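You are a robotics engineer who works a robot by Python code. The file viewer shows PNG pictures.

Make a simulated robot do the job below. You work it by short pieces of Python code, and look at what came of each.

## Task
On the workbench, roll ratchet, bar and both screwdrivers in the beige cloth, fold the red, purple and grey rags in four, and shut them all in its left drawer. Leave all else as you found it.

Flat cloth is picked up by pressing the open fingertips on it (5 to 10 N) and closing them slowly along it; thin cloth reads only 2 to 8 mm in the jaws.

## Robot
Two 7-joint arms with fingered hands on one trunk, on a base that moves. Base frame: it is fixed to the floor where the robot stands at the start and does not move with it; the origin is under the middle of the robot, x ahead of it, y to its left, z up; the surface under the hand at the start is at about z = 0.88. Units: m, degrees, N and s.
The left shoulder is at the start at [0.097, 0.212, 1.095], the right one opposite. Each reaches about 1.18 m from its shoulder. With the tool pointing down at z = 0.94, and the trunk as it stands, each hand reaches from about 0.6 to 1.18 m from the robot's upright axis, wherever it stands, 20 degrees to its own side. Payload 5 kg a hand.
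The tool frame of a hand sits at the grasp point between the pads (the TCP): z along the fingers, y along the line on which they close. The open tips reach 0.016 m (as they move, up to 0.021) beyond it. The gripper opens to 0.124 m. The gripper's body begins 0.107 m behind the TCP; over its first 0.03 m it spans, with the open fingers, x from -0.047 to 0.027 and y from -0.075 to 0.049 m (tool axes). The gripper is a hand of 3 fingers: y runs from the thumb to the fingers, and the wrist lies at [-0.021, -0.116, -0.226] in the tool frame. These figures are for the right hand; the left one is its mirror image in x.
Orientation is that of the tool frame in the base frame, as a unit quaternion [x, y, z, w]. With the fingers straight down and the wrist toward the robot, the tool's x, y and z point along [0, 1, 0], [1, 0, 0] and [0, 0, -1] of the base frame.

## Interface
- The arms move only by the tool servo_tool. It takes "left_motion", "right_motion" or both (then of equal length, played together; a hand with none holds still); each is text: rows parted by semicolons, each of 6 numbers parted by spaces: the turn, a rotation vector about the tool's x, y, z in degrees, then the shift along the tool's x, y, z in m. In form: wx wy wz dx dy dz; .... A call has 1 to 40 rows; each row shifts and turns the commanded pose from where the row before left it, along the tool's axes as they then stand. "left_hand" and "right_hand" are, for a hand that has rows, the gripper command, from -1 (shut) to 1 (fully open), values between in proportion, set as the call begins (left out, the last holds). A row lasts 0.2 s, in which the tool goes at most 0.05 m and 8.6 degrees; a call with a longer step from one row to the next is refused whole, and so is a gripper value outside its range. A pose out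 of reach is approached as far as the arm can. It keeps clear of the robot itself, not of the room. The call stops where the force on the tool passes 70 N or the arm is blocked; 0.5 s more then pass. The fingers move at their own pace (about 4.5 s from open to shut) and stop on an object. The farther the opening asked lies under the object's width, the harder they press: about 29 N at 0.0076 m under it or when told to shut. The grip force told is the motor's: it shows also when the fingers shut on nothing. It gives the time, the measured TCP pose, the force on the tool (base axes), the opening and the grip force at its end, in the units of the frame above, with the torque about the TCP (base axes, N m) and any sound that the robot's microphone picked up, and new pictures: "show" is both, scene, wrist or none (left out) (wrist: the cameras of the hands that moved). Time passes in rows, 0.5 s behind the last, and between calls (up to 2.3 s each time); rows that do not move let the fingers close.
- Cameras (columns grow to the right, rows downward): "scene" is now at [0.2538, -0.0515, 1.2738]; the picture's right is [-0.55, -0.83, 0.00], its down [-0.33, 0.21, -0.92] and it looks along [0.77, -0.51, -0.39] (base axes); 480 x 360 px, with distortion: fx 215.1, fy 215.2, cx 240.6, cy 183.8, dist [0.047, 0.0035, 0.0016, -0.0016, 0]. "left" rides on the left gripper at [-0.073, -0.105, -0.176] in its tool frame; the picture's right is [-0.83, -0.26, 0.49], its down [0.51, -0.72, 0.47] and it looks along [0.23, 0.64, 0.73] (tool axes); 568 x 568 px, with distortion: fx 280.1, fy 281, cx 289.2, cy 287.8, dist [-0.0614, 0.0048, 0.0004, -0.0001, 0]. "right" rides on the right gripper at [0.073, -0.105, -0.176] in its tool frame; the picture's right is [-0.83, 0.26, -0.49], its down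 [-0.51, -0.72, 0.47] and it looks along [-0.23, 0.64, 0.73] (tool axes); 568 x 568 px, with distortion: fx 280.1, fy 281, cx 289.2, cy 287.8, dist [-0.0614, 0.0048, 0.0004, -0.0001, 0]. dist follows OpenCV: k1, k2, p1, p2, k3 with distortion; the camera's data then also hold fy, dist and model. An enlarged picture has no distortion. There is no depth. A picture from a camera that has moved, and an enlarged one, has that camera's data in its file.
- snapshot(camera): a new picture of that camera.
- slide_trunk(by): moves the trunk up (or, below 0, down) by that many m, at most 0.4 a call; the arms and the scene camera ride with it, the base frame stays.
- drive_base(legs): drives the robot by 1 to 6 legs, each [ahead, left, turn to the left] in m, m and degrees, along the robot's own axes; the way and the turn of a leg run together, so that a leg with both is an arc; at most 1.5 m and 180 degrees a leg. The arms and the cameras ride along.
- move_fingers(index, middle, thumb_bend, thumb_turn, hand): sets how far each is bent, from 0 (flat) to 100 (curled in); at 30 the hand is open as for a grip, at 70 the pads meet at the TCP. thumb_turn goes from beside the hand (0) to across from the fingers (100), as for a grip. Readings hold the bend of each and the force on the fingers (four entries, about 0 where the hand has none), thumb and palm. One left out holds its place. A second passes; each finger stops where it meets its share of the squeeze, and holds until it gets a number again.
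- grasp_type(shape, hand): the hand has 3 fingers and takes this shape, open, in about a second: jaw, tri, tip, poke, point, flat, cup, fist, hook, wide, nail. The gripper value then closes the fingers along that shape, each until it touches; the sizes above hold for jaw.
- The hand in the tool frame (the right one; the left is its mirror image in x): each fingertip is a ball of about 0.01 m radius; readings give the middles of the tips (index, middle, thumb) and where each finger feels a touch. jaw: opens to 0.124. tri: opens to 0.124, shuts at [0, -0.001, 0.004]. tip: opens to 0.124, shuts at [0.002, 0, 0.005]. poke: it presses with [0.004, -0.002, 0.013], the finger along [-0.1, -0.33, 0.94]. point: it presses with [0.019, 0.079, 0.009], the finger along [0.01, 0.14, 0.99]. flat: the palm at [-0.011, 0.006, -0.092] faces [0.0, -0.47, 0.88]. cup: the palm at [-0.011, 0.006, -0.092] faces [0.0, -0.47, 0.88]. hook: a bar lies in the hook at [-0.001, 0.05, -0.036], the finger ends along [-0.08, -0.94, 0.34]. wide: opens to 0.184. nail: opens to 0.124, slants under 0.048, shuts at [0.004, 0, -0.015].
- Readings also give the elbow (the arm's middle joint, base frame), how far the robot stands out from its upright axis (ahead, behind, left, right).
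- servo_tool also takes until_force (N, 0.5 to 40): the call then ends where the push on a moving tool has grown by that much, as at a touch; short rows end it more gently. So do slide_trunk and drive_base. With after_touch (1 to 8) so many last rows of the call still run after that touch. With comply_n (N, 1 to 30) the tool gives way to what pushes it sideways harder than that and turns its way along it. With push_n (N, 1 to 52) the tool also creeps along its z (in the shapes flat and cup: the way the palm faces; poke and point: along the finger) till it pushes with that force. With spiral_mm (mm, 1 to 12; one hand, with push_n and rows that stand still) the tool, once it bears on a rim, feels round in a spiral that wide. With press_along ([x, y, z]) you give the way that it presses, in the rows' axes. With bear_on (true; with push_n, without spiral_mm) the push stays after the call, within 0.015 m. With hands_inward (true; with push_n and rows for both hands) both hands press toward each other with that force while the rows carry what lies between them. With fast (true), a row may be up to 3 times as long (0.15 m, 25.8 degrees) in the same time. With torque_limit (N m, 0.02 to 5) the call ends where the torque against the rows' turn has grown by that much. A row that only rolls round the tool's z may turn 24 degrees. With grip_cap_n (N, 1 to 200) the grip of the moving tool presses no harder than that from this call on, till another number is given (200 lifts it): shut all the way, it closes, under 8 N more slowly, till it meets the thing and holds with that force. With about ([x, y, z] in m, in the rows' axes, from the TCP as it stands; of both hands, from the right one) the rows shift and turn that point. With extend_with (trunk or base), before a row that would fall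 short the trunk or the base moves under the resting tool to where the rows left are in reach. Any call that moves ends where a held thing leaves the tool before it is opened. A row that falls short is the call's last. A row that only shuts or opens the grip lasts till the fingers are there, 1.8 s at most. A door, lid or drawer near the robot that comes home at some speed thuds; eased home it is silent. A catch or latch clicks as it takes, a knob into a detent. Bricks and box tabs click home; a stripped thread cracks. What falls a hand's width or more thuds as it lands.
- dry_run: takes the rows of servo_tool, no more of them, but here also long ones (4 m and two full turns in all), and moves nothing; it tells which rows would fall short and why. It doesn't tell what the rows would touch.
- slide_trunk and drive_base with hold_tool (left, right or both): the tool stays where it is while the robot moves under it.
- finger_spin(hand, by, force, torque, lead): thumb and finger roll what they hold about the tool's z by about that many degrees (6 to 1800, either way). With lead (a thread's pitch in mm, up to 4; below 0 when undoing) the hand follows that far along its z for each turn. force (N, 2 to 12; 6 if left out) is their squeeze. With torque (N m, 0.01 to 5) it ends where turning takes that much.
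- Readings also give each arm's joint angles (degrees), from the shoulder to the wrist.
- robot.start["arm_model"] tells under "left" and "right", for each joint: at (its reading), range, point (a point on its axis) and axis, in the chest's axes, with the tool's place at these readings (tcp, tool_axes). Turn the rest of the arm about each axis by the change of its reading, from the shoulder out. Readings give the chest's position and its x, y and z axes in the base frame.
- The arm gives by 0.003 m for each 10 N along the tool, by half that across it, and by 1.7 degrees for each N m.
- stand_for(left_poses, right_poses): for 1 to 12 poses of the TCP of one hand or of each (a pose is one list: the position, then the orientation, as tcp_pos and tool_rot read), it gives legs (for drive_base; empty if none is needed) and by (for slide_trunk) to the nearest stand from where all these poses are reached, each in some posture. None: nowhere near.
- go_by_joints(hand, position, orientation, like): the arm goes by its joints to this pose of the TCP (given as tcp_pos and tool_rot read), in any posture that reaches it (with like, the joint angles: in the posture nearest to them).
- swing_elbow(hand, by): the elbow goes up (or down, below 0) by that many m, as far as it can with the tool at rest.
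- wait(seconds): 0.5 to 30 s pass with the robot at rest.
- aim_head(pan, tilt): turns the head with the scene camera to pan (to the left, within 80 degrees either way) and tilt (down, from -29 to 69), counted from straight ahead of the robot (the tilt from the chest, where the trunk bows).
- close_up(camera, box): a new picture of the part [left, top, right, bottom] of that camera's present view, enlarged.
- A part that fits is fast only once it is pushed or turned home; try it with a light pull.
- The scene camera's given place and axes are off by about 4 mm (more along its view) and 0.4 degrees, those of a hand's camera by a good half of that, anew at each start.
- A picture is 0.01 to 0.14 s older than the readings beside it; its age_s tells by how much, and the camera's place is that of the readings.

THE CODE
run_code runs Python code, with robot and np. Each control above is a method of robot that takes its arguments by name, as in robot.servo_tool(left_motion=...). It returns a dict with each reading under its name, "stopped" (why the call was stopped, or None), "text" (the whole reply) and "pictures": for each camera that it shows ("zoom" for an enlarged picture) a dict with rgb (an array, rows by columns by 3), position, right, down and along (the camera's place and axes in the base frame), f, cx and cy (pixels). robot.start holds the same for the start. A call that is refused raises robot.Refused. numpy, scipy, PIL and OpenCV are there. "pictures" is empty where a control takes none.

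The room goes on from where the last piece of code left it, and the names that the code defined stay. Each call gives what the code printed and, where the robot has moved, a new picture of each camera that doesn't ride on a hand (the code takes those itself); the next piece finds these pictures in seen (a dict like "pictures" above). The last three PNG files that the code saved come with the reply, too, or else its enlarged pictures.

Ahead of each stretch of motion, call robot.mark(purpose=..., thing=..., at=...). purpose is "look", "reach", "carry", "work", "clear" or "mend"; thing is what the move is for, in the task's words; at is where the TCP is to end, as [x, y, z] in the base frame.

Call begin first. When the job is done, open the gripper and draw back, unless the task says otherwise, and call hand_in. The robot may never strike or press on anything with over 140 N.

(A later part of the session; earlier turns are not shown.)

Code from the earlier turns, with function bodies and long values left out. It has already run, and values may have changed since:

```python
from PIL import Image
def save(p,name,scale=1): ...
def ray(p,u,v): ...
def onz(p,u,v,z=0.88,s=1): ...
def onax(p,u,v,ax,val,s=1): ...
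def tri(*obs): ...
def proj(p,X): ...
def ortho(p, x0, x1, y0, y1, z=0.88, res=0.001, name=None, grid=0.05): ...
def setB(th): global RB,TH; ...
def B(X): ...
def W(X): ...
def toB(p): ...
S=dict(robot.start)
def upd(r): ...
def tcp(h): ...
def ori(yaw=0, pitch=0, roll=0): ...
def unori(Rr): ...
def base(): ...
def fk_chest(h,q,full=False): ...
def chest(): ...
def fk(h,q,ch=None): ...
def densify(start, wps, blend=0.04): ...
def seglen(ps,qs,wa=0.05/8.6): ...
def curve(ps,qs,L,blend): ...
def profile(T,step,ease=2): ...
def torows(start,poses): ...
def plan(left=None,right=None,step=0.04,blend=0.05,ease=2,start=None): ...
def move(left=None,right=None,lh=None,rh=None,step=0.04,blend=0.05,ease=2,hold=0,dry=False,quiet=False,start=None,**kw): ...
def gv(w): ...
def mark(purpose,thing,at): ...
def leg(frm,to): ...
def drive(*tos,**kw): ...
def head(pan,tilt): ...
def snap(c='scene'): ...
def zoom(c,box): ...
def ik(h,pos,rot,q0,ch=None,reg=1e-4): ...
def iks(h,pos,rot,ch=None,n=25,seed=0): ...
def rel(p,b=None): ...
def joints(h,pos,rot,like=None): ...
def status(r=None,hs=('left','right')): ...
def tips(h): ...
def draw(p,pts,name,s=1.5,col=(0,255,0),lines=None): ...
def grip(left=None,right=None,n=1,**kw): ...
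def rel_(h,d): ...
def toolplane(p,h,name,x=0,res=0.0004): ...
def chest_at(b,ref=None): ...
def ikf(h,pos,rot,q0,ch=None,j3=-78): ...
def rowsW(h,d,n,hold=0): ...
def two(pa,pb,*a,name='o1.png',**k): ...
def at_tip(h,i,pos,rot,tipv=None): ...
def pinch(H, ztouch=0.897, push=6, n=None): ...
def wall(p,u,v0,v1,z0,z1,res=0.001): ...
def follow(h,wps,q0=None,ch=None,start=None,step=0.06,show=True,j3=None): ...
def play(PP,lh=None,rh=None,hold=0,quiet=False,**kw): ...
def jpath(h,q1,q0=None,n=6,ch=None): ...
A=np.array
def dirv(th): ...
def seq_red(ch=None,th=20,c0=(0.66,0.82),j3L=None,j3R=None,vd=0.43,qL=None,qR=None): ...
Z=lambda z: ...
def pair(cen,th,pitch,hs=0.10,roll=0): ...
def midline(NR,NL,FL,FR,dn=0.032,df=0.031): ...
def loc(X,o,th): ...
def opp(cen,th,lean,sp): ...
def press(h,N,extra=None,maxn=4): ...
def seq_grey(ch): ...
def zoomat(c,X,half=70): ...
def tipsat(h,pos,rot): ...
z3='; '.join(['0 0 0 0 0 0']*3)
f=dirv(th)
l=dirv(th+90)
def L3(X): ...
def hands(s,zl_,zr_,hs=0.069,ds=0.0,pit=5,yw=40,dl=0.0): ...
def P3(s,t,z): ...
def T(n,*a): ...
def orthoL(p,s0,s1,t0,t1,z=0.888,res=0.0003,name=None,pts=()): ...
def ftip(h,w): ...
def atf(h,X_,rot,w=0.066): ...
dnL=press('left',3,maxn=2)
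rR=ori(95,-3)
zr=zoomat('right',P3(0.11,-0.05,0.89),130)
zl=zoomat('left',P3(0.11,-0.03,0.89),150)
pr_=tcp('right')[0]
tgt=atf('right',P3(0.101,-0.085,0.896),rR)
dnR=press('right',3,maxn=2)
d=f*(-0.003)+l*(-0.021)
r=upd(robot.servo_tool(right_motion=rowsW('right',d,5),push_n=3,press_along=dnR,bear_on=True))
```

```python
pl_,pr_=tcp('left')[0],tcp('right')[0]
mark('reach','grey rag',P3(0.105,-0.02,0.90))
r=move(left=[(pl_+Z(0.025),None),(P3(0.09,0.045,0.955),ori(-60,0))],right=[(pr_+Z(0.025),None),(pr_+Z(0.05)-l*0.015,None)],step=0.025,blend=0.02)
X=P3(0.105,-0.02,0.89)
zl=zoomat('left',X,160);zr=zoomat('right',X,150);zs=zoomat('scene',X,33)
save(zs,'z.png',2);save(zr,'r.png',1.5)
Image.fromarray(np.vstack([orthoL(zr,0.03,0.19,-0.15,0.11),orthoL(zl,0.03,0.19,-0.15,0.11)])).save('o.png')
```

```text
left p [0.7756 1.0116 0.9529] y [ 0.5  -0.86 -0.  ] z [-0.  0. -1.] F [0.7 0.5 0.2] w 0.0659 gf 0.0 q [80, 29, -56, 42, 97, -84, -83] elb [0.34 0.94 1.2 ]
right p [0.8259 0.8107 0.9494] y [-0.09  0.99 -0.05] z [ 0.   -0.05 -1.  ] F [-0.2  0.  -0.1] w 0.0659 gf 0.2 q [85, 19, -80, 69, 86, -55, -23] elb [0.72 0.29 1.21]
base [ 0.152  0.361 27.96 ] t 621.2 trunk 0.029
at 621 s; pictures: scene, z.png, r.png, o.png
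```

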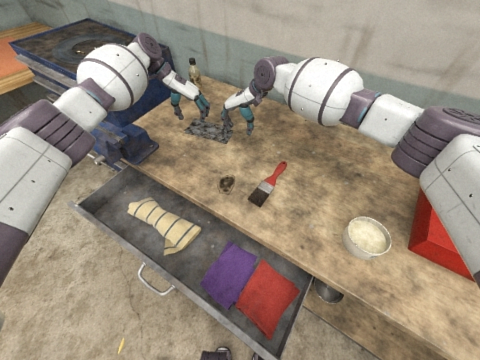

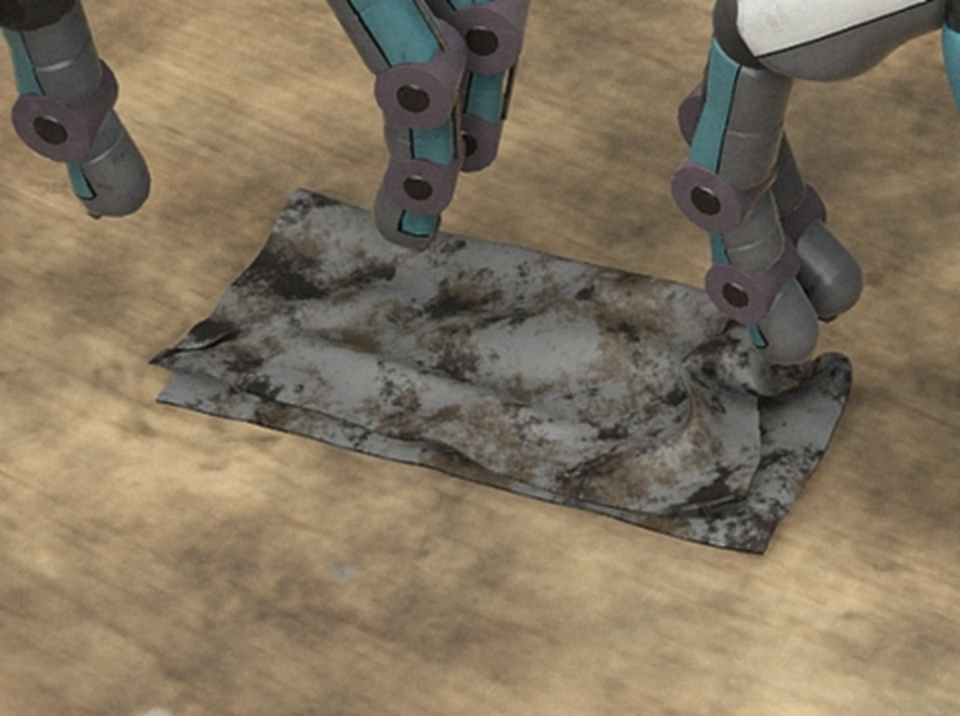

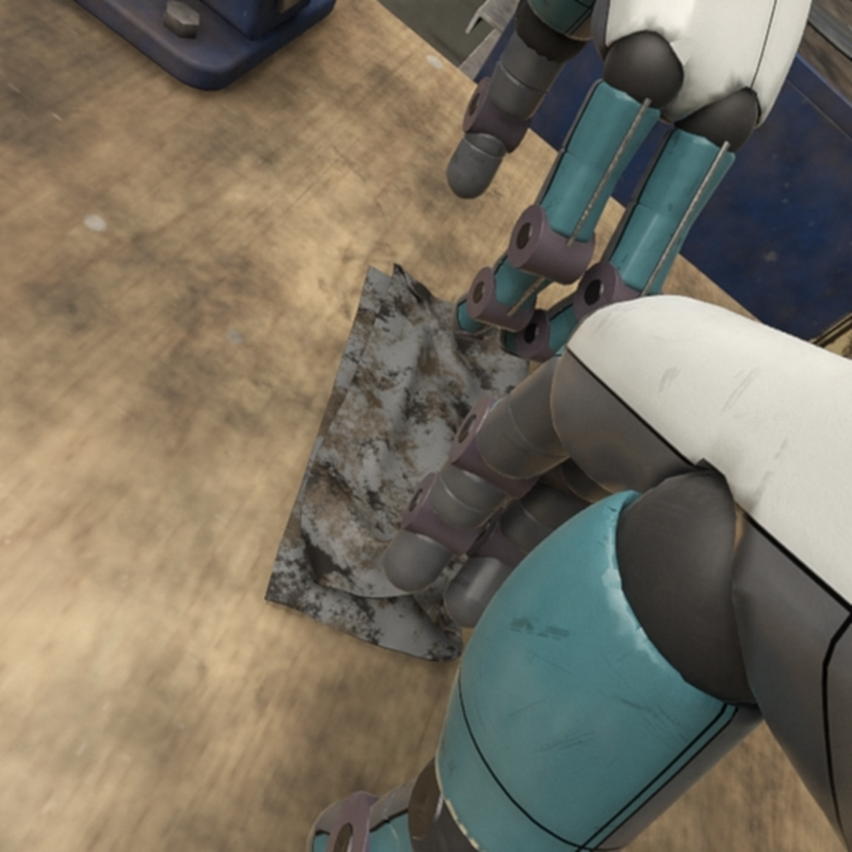

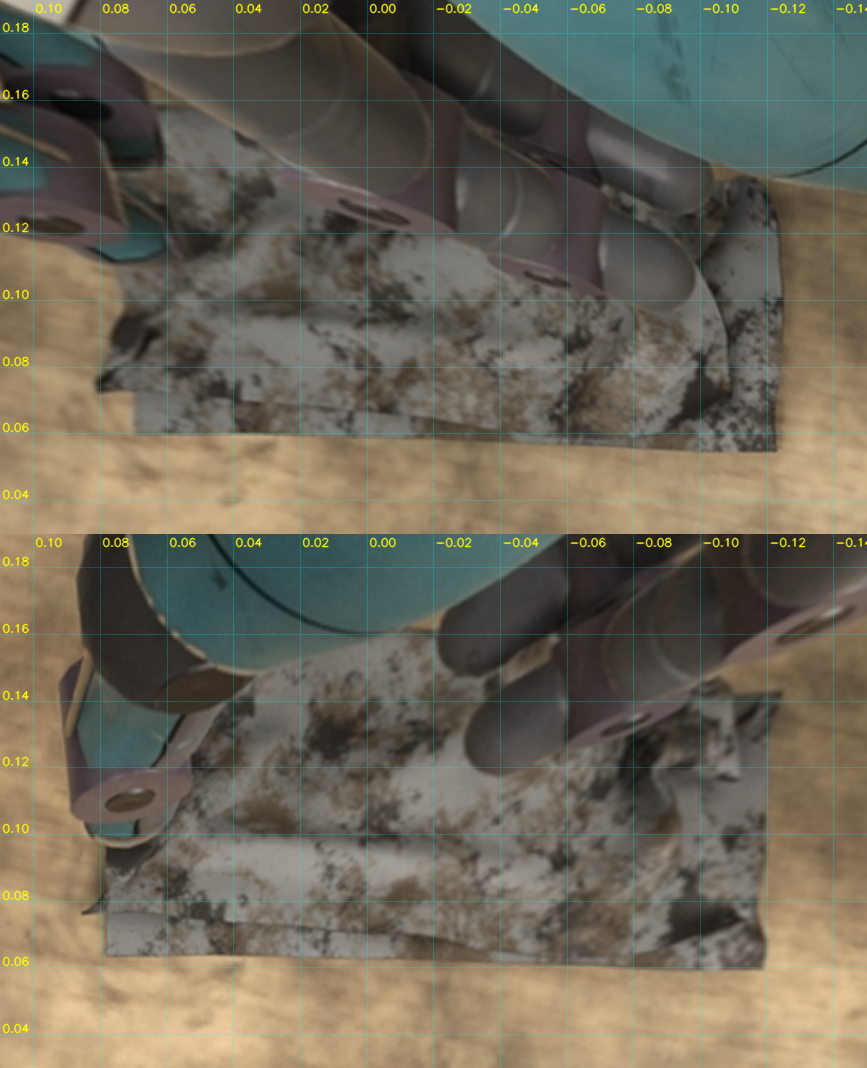

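```python
pc=P3(0.108,-0.018,0.9025);print(pc)
wl=[(pc+Z(0.04),ori(-77,0.8)),(pc,ori(-77,0.8)),(pc+Z(0.14),ori(-77,0)),(A((0.46,0.75,1.03)),ori(-88,-15)),(A((0.42,0.72,0.86)),ori(-90,-40)),(A((0.42,0.69,0.80)),ori(-90,-45)),(A((0.42,0.665,0.757)),ori(-90,-48))]
follow('left',wl)
move(left=wl,dry=True)
wr=[(A((0.78,0.68,1.0)),ori(85,0)),(A((0.62,0.47,1.03)),ori(65,0))]
follow('right',wr)
move(right=wr,dry=True)
zd=zoomat('scene',(0.42,0.68,0.73),60);ortho(zd,0.28,0.54,0.52,0.86,z=0.735,res=0.0004,name='o.png')
```

```text
[0.809  0.9556 0.9025]
left [0.809 0.956 0.942] err 0.0 q [  84.   18.  -56.   28.   94.  -93. -100.] elb [0.41 0.88 1.22] wr [0.8  1.08 1.17]
left [0.809 0.956 0.902] err 0.0 q [  84.   15.  -56.   19.   93.  -91. -106.] elb [0.43 0.85 1.21] wr [0.8  1.08 1.13]
left [0.809 0.956 1.042] err 0.0 q [ 88.  22. -56.  38.  96. -97. -91.] elb [0.39 0.91 1.25] wr [0.8  1.07 1.27]
left [0.46 0.75 1.03] err 0.0 q [ 65.  58. -56. 127.  93. -89. -53.] elb [0.1  1.01 1.19] wr [0.48 0.8  1.28]
left [0.42 0.72 0.86] err 0.0 q [  40.   44.  -56.  130.   45. -105.  -51.] elb [0.09 0.92 1.03] wr [0.44 0.66 1.11]
left [0.42 0.69 0.8 ] err 0.0 q [  31.   36.  -56.  126.   29. -107.  -55.] elb [0.08 0.86 0.98] wr [0.44 0.61 1.04]
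left [0.42  0.665 0.757] err 0.0 q [  26.   31.  -56.  122.   19. -107.  -58.] elb [0.07 0.81 0.94] wr [0.44 0.57 0.99]
27 rows: every row is in reach
left fingertips at the last pose, as now bent (base frame): [[0.558, 0.518, 0.723], [0.581, 0.511, 0.723], [0.581, 0.571, 0.788]]
right [0.78 0.68 1.  ] err 0.0 q [ 85.  39. -80.  99.  74. -53.   3.] elb [0.73 0.12 1.23] wr [0.79 0.56 1.23]
right [0.62 0.47 1.03] err 0.0 q [ 80.  65. -80. 142.  49. -62.  45.] elb [ 0.66 -0.08  1.26] wr [0.59 0.36 1.26]
13 rows: every row is in reach
right fingertips at the last pose, as now bent (base frame): [[0.738, 0.338, 1.026], [0.756, 0.322, 1.026], [0.689, 0.266, 1.027]]
at 621 s; pictures: scene, o.png
```

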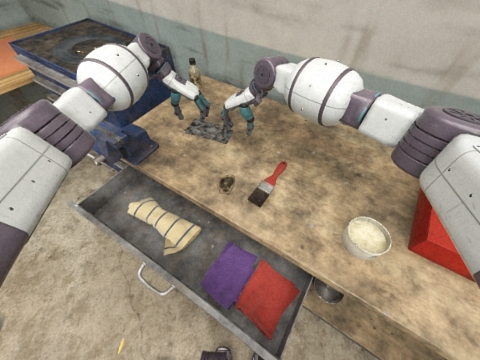

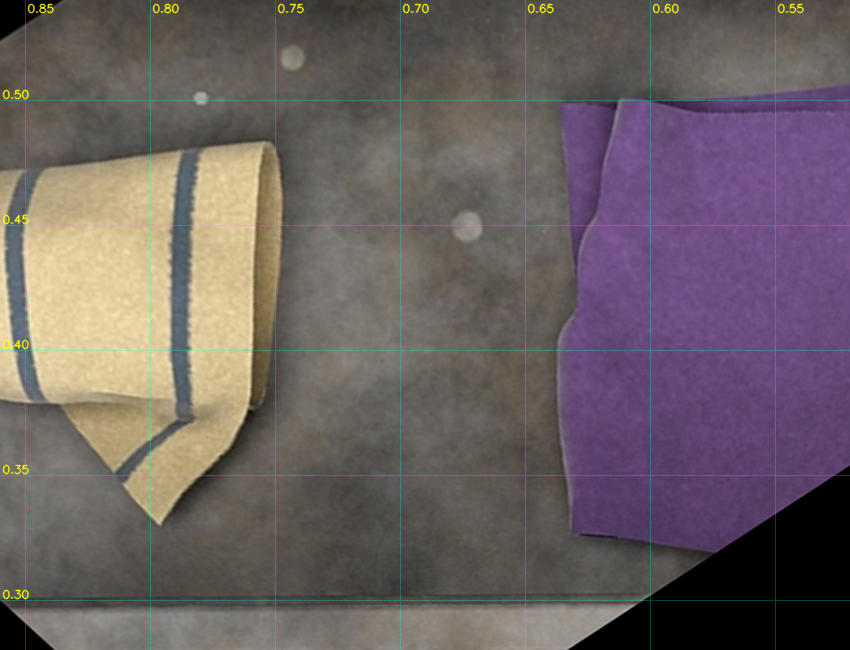

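```python
mark('reach','grey rag',pc)
r=move(left=[(pc+Z(0.045)+l*0.02,ori(-74,0.8)),(pc+Z(0.03),ori(-77,0.8)),(pc+Z(0.012),ori(-77,0.8))],right=[(A((0.80,0.72,0.99)),ori(88,0)),(A((0.74,0.62,1.02)),ori(80,0)),(A((0.70,0.55,1.03)),ori(75,0))],step=0.035,blend=0.02)
zl=zoomat('left',X,190);zs=zoomat('scene',X,33);save(zs,'z.png',2)
im=orthoL(zl,0.03,0.19,-0.15,0.11,name='o.png');print([L3(t) for t in tips('left')],L3(tcp('left')[0]))
for n,(x,y) in dict().items(): pass
save(zl,'l.png',1.5)
```

```text
left p [0.8092 0.9555 0.9142] y [ 0.22 -0.98  0.02] z [ 0.   -0.02 -1.  ] F [1.  0.3 0.1] w 0.0659 gf 0.0 q [84, 16, -57, 21, 95, -92, -105] elb [0.43 0.86 1.22]
right p [0.699  0.5503 1.0305] y [ 0.26  0.97 -0.  ] z [-0.01  0.   -1.  ] F [-0.4  0.2  0.2] w 0.0659 gf 0.0 q [84, 56, -80, 125, 63, -56, 26] elb [ 0.7  -0.01  1.26]
base [ 0.152  0.361 27.96 ] t 623.8 trunk 0.029
[array([ 0.098, -0.06 ,  0.91 ]), array([ 0.121, -0.062,  0.91 ]), array([0.11 , 0.026, 0.91 ])] [ 0.108 -0.018  0.914]
at 624 s; pictures: scene, z.png, o.png, l.png
```

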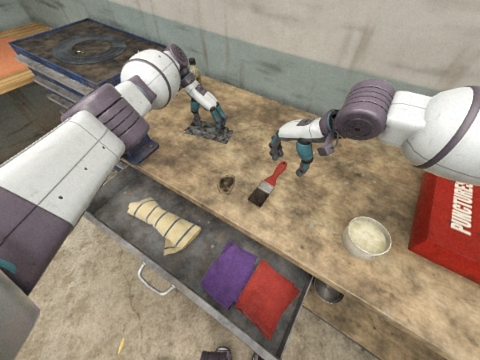

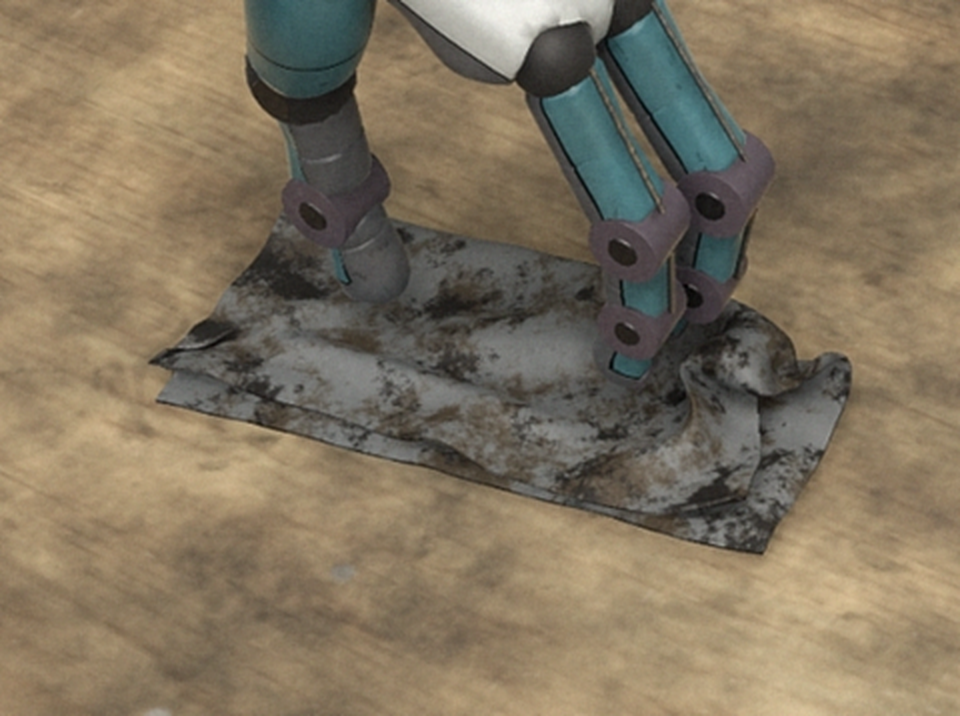

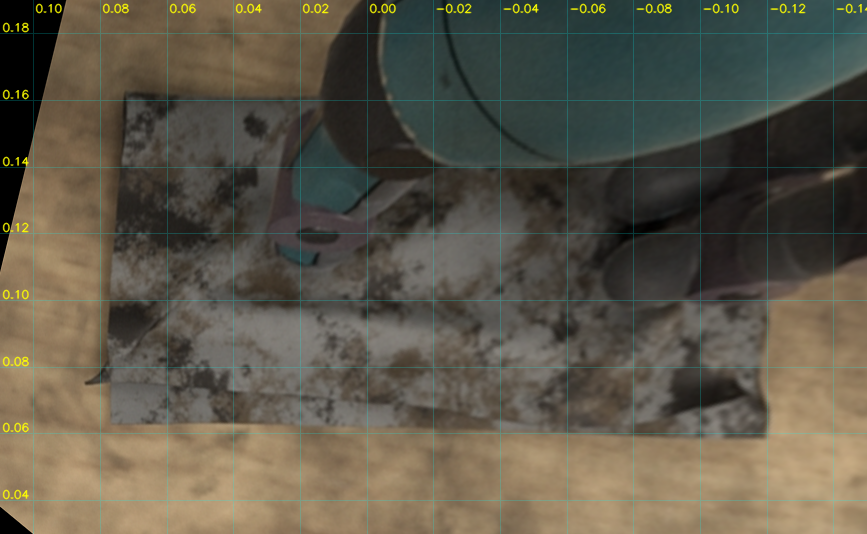

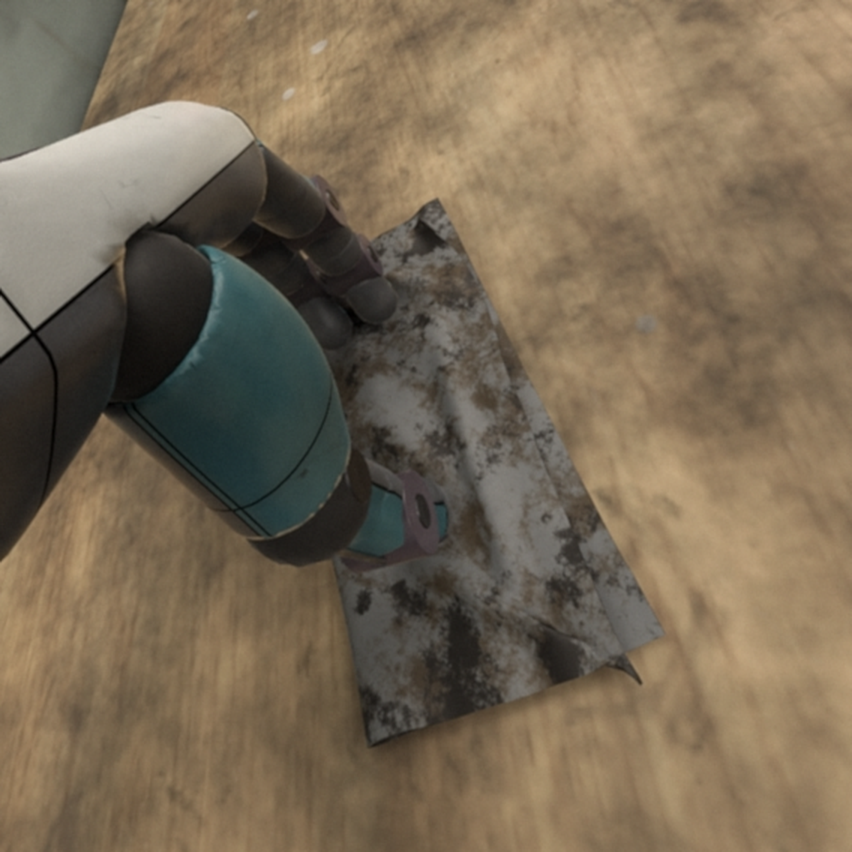

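```python
pc=P3(0.107,-0.019,0.9025)
r=move(left=[(pc,ori(-77,0.8))],step=0.007,ease=0)
mark('work','grey rag',pc)
r=upd(robot.servo_tool(left_motion=z3,push_n=7,bear_on=True));status(r,('left',))
r=upd(robot.servo_tool(left_motion='; '.join(['0 0 0 0 0 0']*12),left_hand=-1,push_n=7,grip_cap_n=200));status(r,('left',))
print(S['left_fingertips'])
zl=zoomat('left',X,150);zs=zoomat('scene',X,28);save(zs,'z.png',2);save(zl,'l.png',1.5)
orthoL(zl,0.03,0.19,-0.15,0.11,name='o.png');
```

```text
left p [0.8087 0.9546 0.903 ] y [ 0.23 -0.97  0.01] z [-0.   -0.01 -1.  ] F [0.7 0.3 0.1] w 0.0659 gf 0.1 q [84, 15, -57, 20, 94, -91, -105] elb [0.43 0.86 1.21]
base [ 0.152  0.361 27.96 ] t 624.7 trunk 0.029
  + left_mean force : [0.57, 0.3, 4.17]
  + left_still pressing with : 7
  + right_mean force : [-0.31, 0.11, 0.12]
left p [0.8085 0.9542 0.8992] y [ 0.23 -0.97  0.01] z [-0.   -0.01 -1.  ] F [-0.2  0.   8.5] w 0.0662 gf 0.0 q [84, 14, -57, 19, 94, -91, -106] elb [0.43 0.85 1.21]
base [ 0.152  0.361 27.96 ] t 625.7 trunk 0.029
  + left_mean force : [-0.13, 0.65, 6.73]
  + right_mean force : [-0.17, -0.12, 0.14]
left p [0.8081 0.9546 0.8992] y [ 0.23 -0.97  0.01] z [-0.   -0.01 -1.  ] F [-0.1 -0.   7.2] w 0.0 gf 28.9 q [84, 15, -57, 19, 94, -91, -106] elb [0.43 0.85 1.21]
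base [ 0.152  0.361 27.96 ] t 630.9 trunk 0.029
[[-0.0074, 0.0058, 0.0054], [0.0164, 0.0018, 0.0047], [0.0013, -0.0123, 0.003]]
at 631 s; pictures: scene, z.png, l.png, o.png
```

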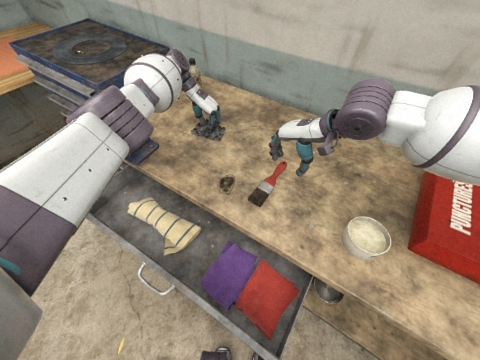

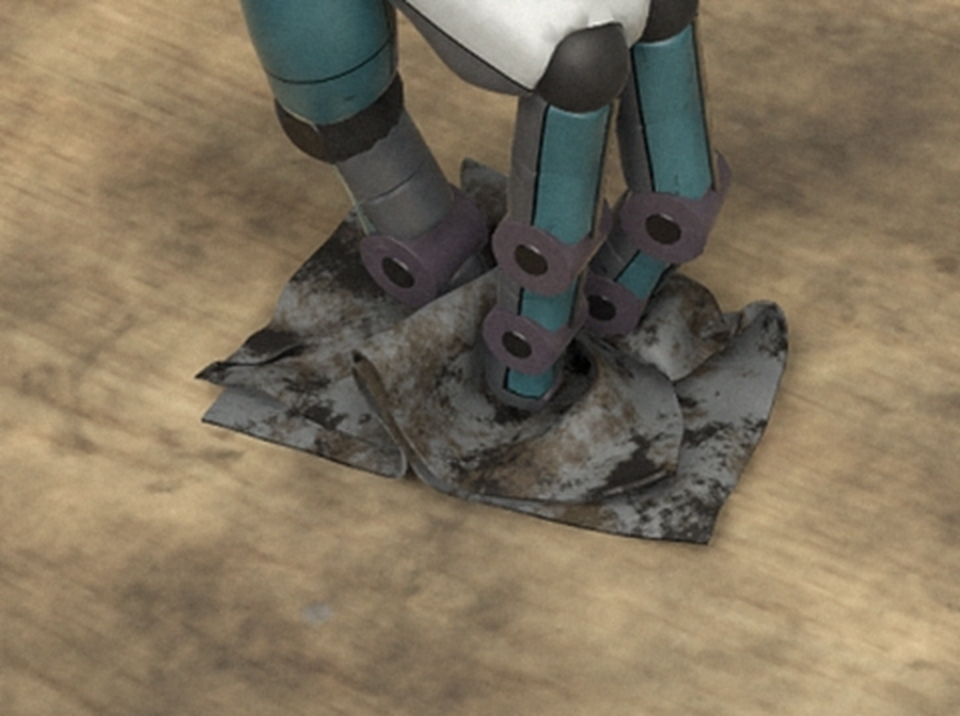

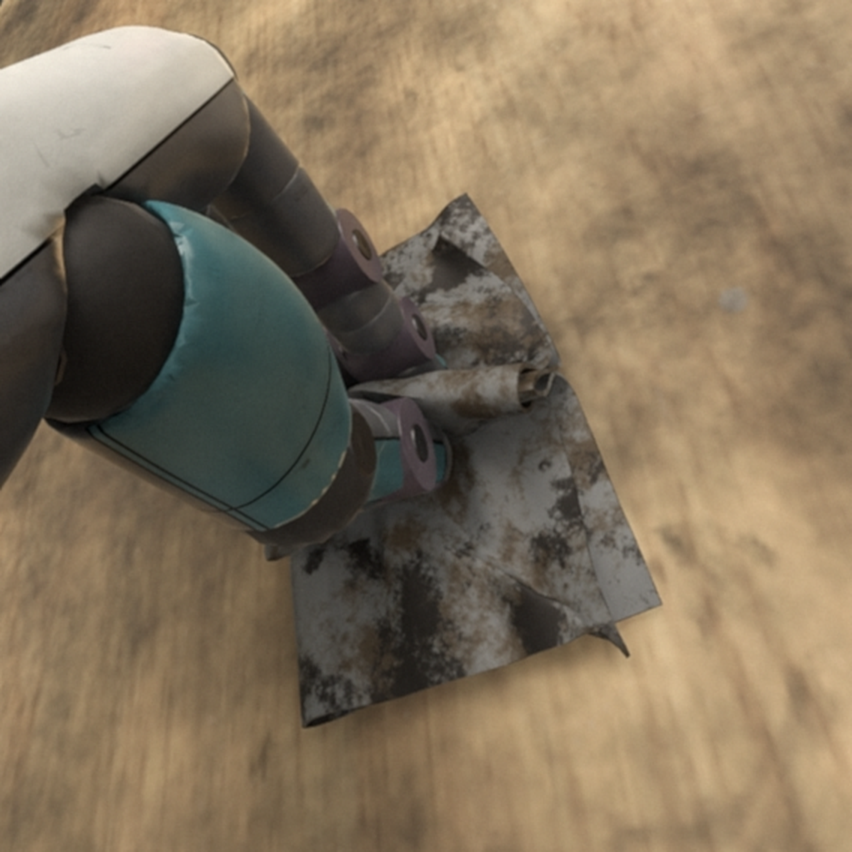

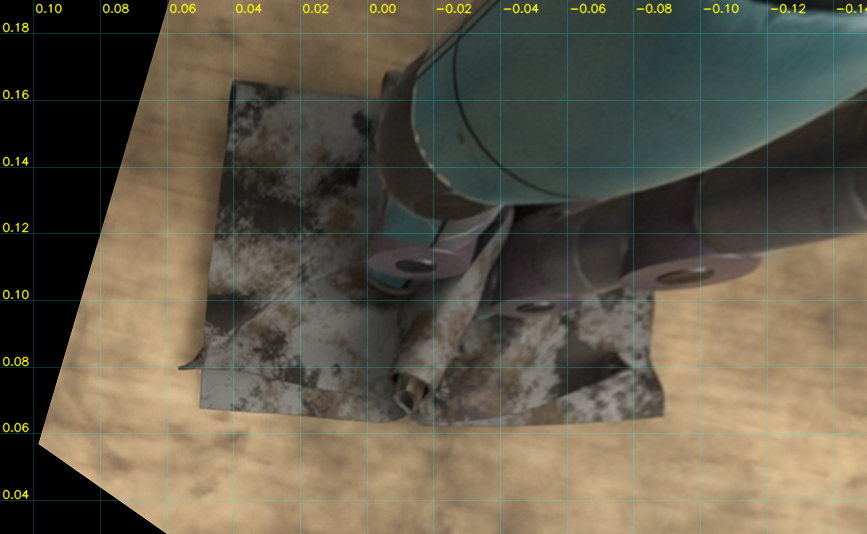

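```python
p_=tcp('left')[0]
mark('carry','grey rag',(0.42,0.665,0.757))
r=move(left=[(p_+Z(0.11),ori(-77,0)),(A((0.70,0.87,1.025)),ori(-82,0)),(A((0.58,0.79,1.02)),ori(-87,-5))],step=0.025,blend=0.04)
Xh=tcp('left')[0]-Z(0.04)
zs=zoomat('scene',Xh,36);zl=zoomat('left',Xh,120);zr=zoomat('right',Xh,80)
save(zs,'z.png',2);save(zl,'l.png',1.5);save(zr,'r.png',1.5)
```

```text
left p [0.5788 0.7906 1.0157] y [ 0.05 -0.99 -0.09] z [ 0.01  0.09 -1.  ] F [0.8 0.2 0.1] w 0.0 gf 29.0 q [67, 48, -54, 105, 98, -89, -66] elb [0.17 0.99 1.17]
base [ 0.152  0.361 27.96 ] t 634.9 trunk 0.029
at 635 s; pictures: scene, z.png, l.png, r.png
```

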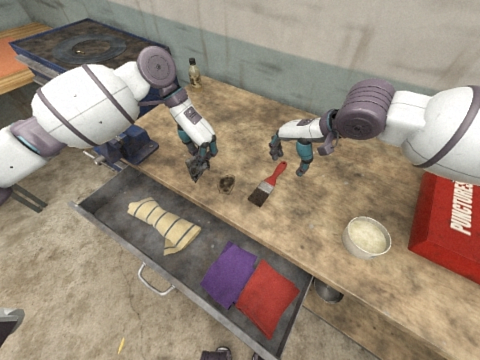

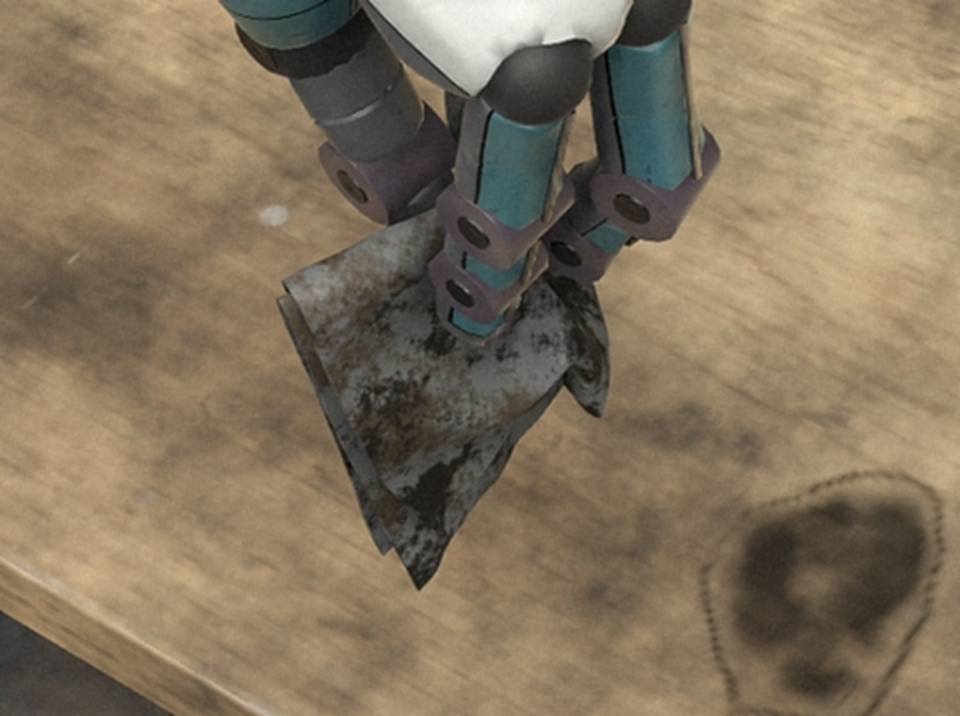

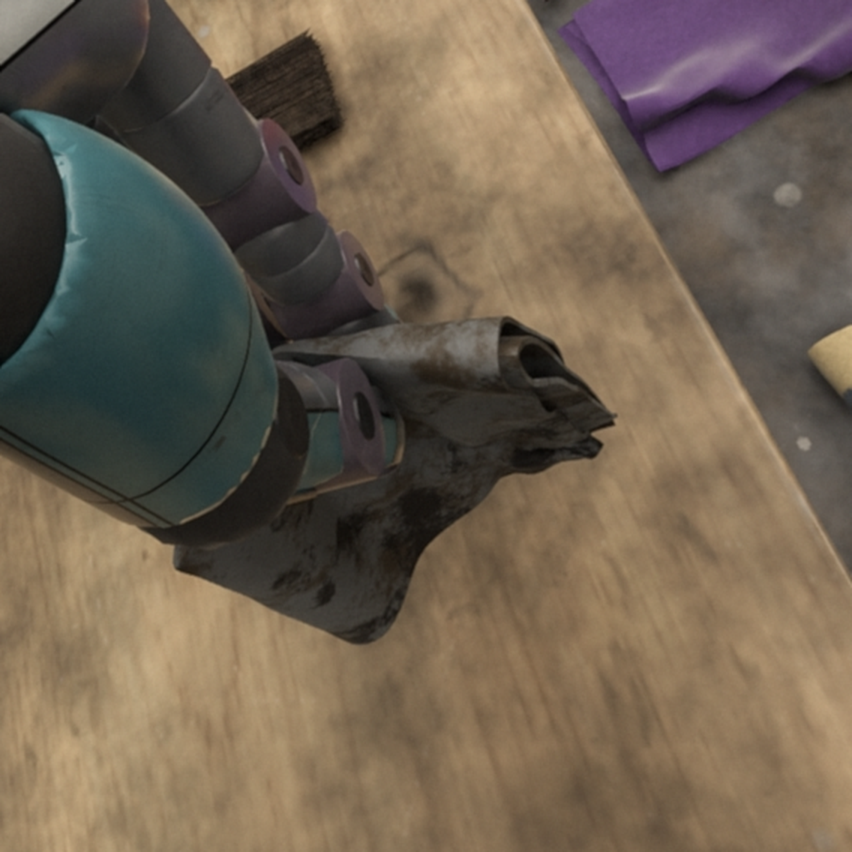

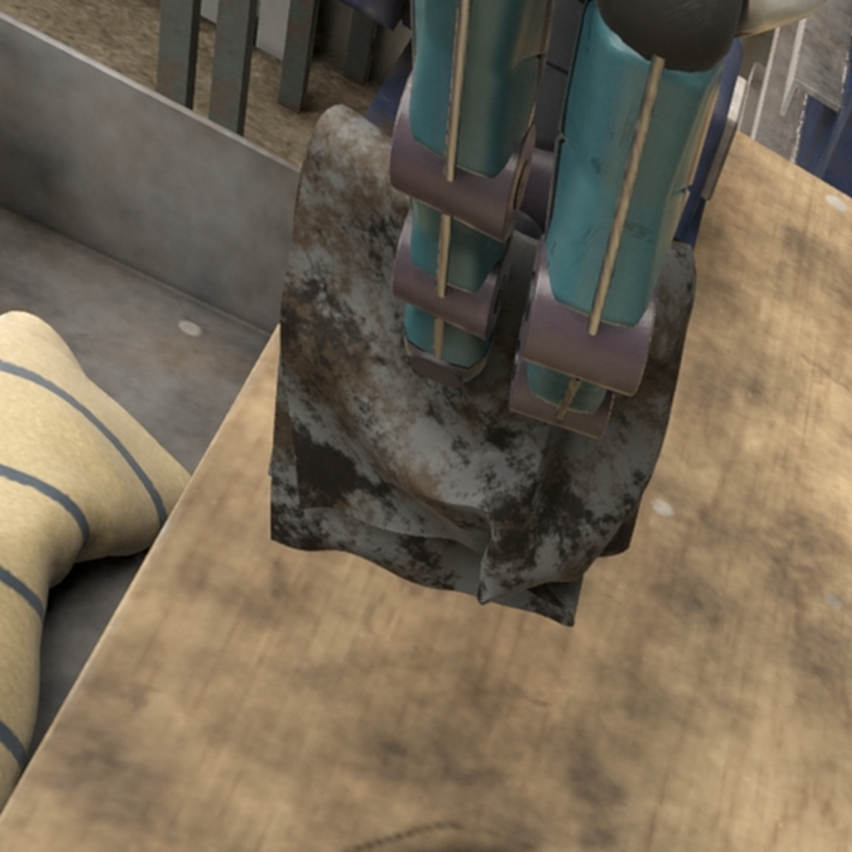

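```python
p_=tcp('left')[0]
for n,a_ in [('BR',((zs,420,588,2),(zr,271,540,1.5),(zl,617,416,1.5))),('spR',((zs,600,416,2),(zr,573,626,1.5))),('ridgeN',((zs,284,282,2),(zr,335,105,1.5),(zl,505,318,1.5)))]:
    X_,e=tri(*a_);print(n,(X_-p_).round(3),e)
wl=[(A((0.44,0.75,0.985)),ori(-90,-18)),(A((0.415,0.712,0.88)),ori(-90,-36)),(A((0.415,0.708,0.818)),ori(-90,-42))]
follow('left',wl)
r=move(left=wl,step=0.025,blend=0.05)
Xh=tcp('left')[0]-Z(0.04)
zs=zoomat('scene',Xh,40);zl=zoomat('left',Xh,130)
save(zs,'z.png',2);save(zl,'l.png',1.5)
```

```text
BR [-0.036  0.003 -0.093] [0.0021, 0.0008, 0.0016]
spR [ 0.037 -0.    -0.083] [0.0079, 0.0079]
ridgeN [-0.04   0.012  0.018] [0.0021, 0.0013, 0.0021]
left [0.44  0.75  0.985] err 0.0 q [ 58.  58. -54. 129.  85. -90. -55.] elb [0.08 1.   1.17] wr [0.46 0.79 1.24]
left [0.415 0.712 0.88 ] err 0.0 q [  40.   45.  -54.  132.   51. -104.  -50.] elb [0.09 0.93 1.04] wr [0.44 0.67 1.13]
left [0.415 0.708 0.818] err 0.0 q [  33.   40.  -54.  128.   36. -105.  -55.] elb [0.07 0.88 1.  ] wr [0.44 0.64 1.06]
left p [0.4132 0.7087 0.8195] y [-0.01 -0.74 -0.67] z [ 0.    0.67 -0.74] F [ 0.4  0.1 -0.1] w 0.0 gf 29.0 q [53, 47, -77, 128, 45, -94, -42] elb [0.13 0.96 1.09]
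base [ 0.152  0.361 27.96 ] t 638.6 trunk 0.029
at 639 s; pictures: scene, z.png, l.png
```

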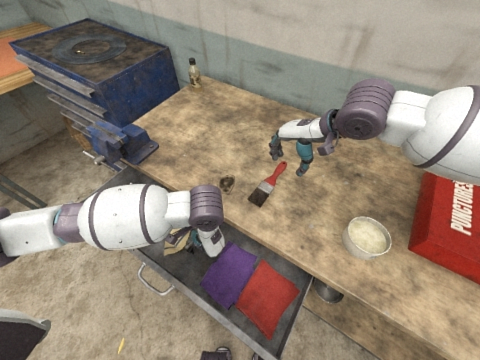

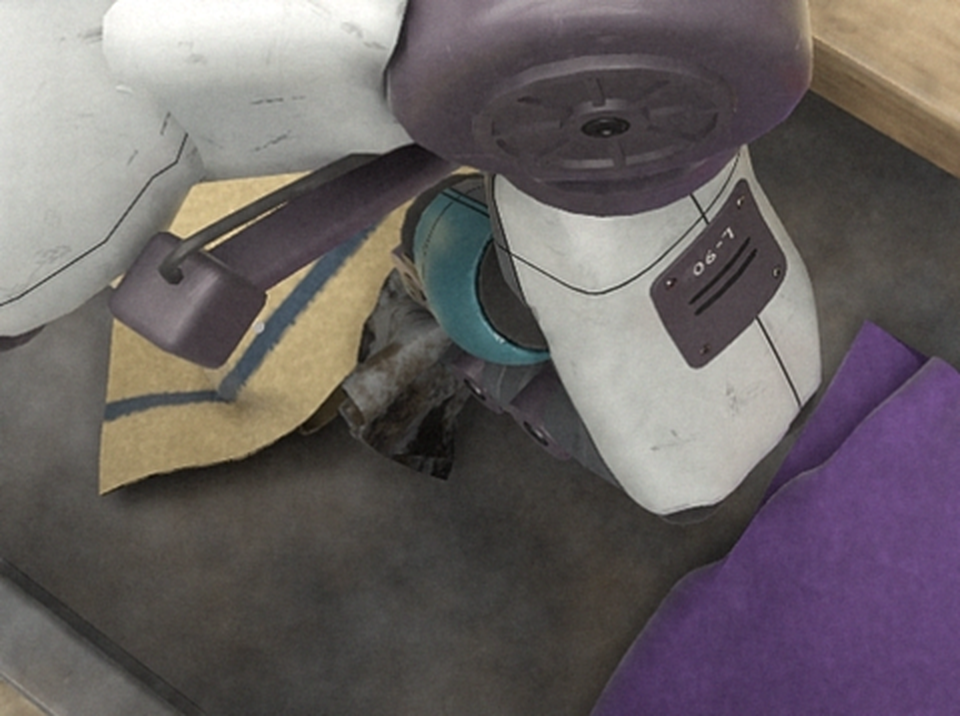

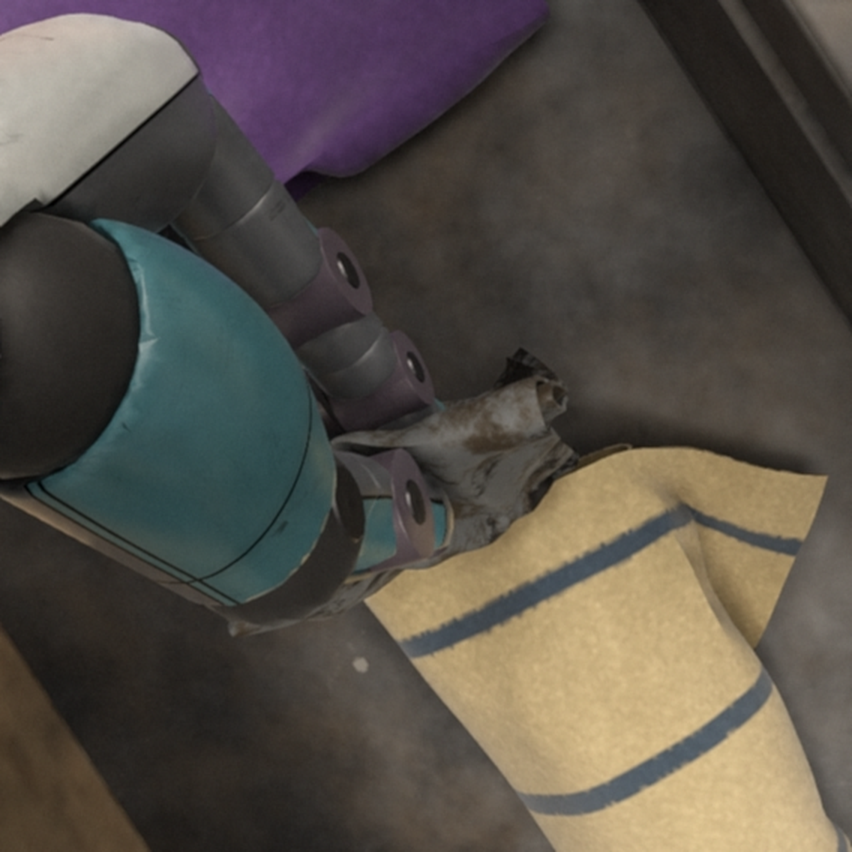

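```python
print('lead corner',tri((zs,445,478,2),(zl,521,349,1.5)))
print('ridge',tri((zs,342,388,2),(zl,538,380,1.5)))
print('roll tip',tri((zs,99,494,2),(zl,827,477,1.5)))
print('trail far corner',onz(zl,232,632,0.76,1.5),onz(zl,232,632,0.745,1.5))
print('purple',onz(zl,350,177,0.738,1.5),onz(zl,548,15,0.735,1.5),'roll end',onz(zl,365,600,0.76,1.5),onz(zl,630,448,0.76,1.5),onz(zl,630,448,0.745,1.5))
save(zoomat('scene',(0.39,0.725,0.76),16),'z.png',2);save(zoomat('left',(0.39,0.725,0.76),50),'l.png',1.5)
```

```text
lead corner (array([0.3869, 0.71  , 0.7433]), [0.0014, 0.0014])
ridge (array([0.3667, 0.6952, 0.8823]), [0.0032, 0.0032])
roll tip (array([0.3277, 0.782 , 0.7637]), [0.0005, 0.0005])
trail far corner [0.5157 0.7406 0.76  ] [0.5258 0.7447 0.745 ]
purple [0.4041 0.6338 0.738 ] [0.3242 0.6258 0.735 ] roll end [0.4689 0.752  0.76  ] [0.3709 0.7491 0.76  ] [0.3726 0.7537 0.745 ]
at 639 s; pictures: z.png, l.png
```

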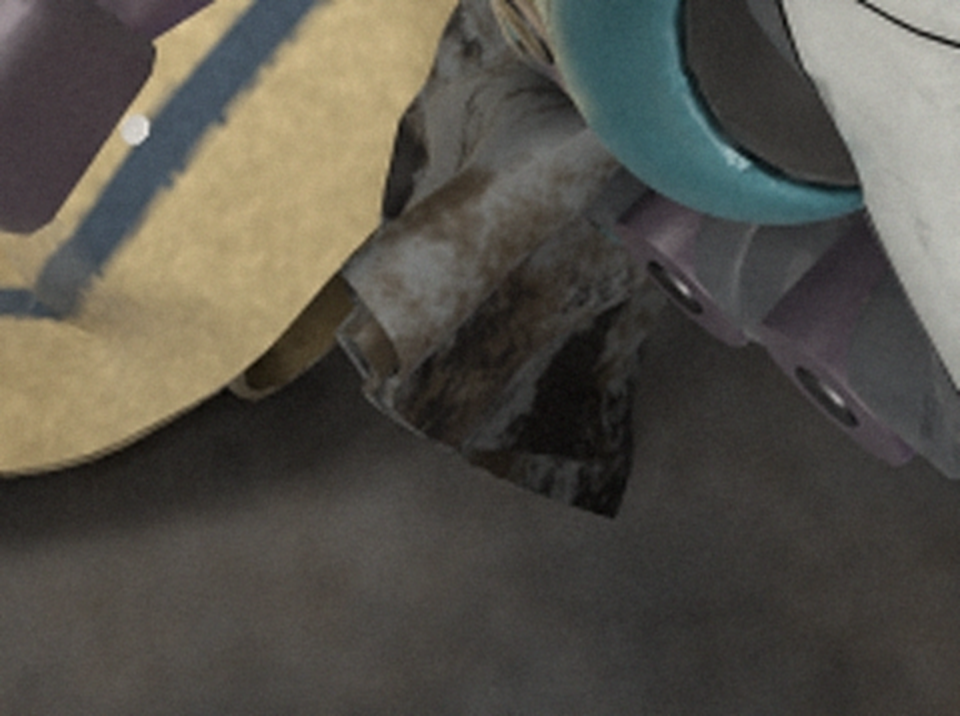

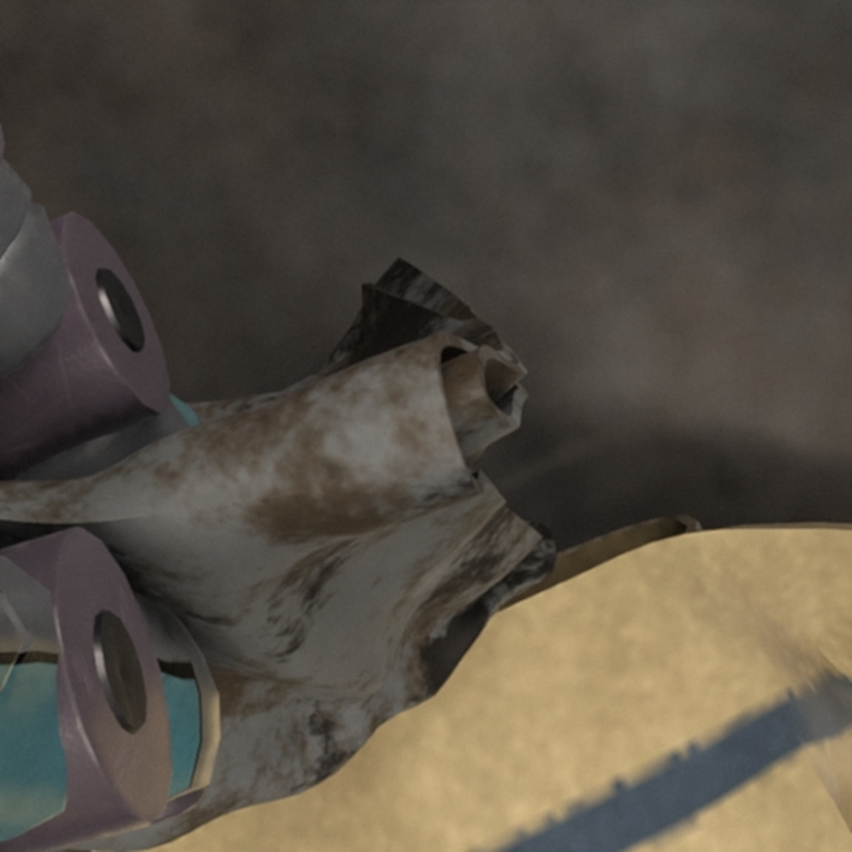

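```python
wl=[(A((0.414,0.703,0.803)),ori(-90,-44)),(A((0.414,0.670,0.787)),ori(-90,-47)),(A((0.414,0.642,0.769)),ori(-90,-48))]
r=move(left=wl,step=0.012,blend=0.02,hold=1)
Xh=A((0.41,0.68,0.745))
zs=zoomat('scene',Xh,32);zl=zoomat('left',Xh,120)
save(zs,'z.png',2);save(zl,'l.png',1.5)
ortho(zl,0.32,0.52,0.56,0.80,z=0.735,res=0.0003,name='o.png',grid=0.02);
```

```text
left p [0.4148 0.6416 0.7691] y [ 0.   -0.67 -0.74] z [-0.01  0.74 -0.67] F [ 0.2  0.1 -0.1] w 0.0 gf 28.8 q [50, 37, -83, 123, 34, -100, -35] elb [0.17 0.9  1.03]
base [ 0.152  0.361 27.96 ] t 641.1 trunk 0.029
at 641 s; pictures: scene, z.png, l.png, o.png
```

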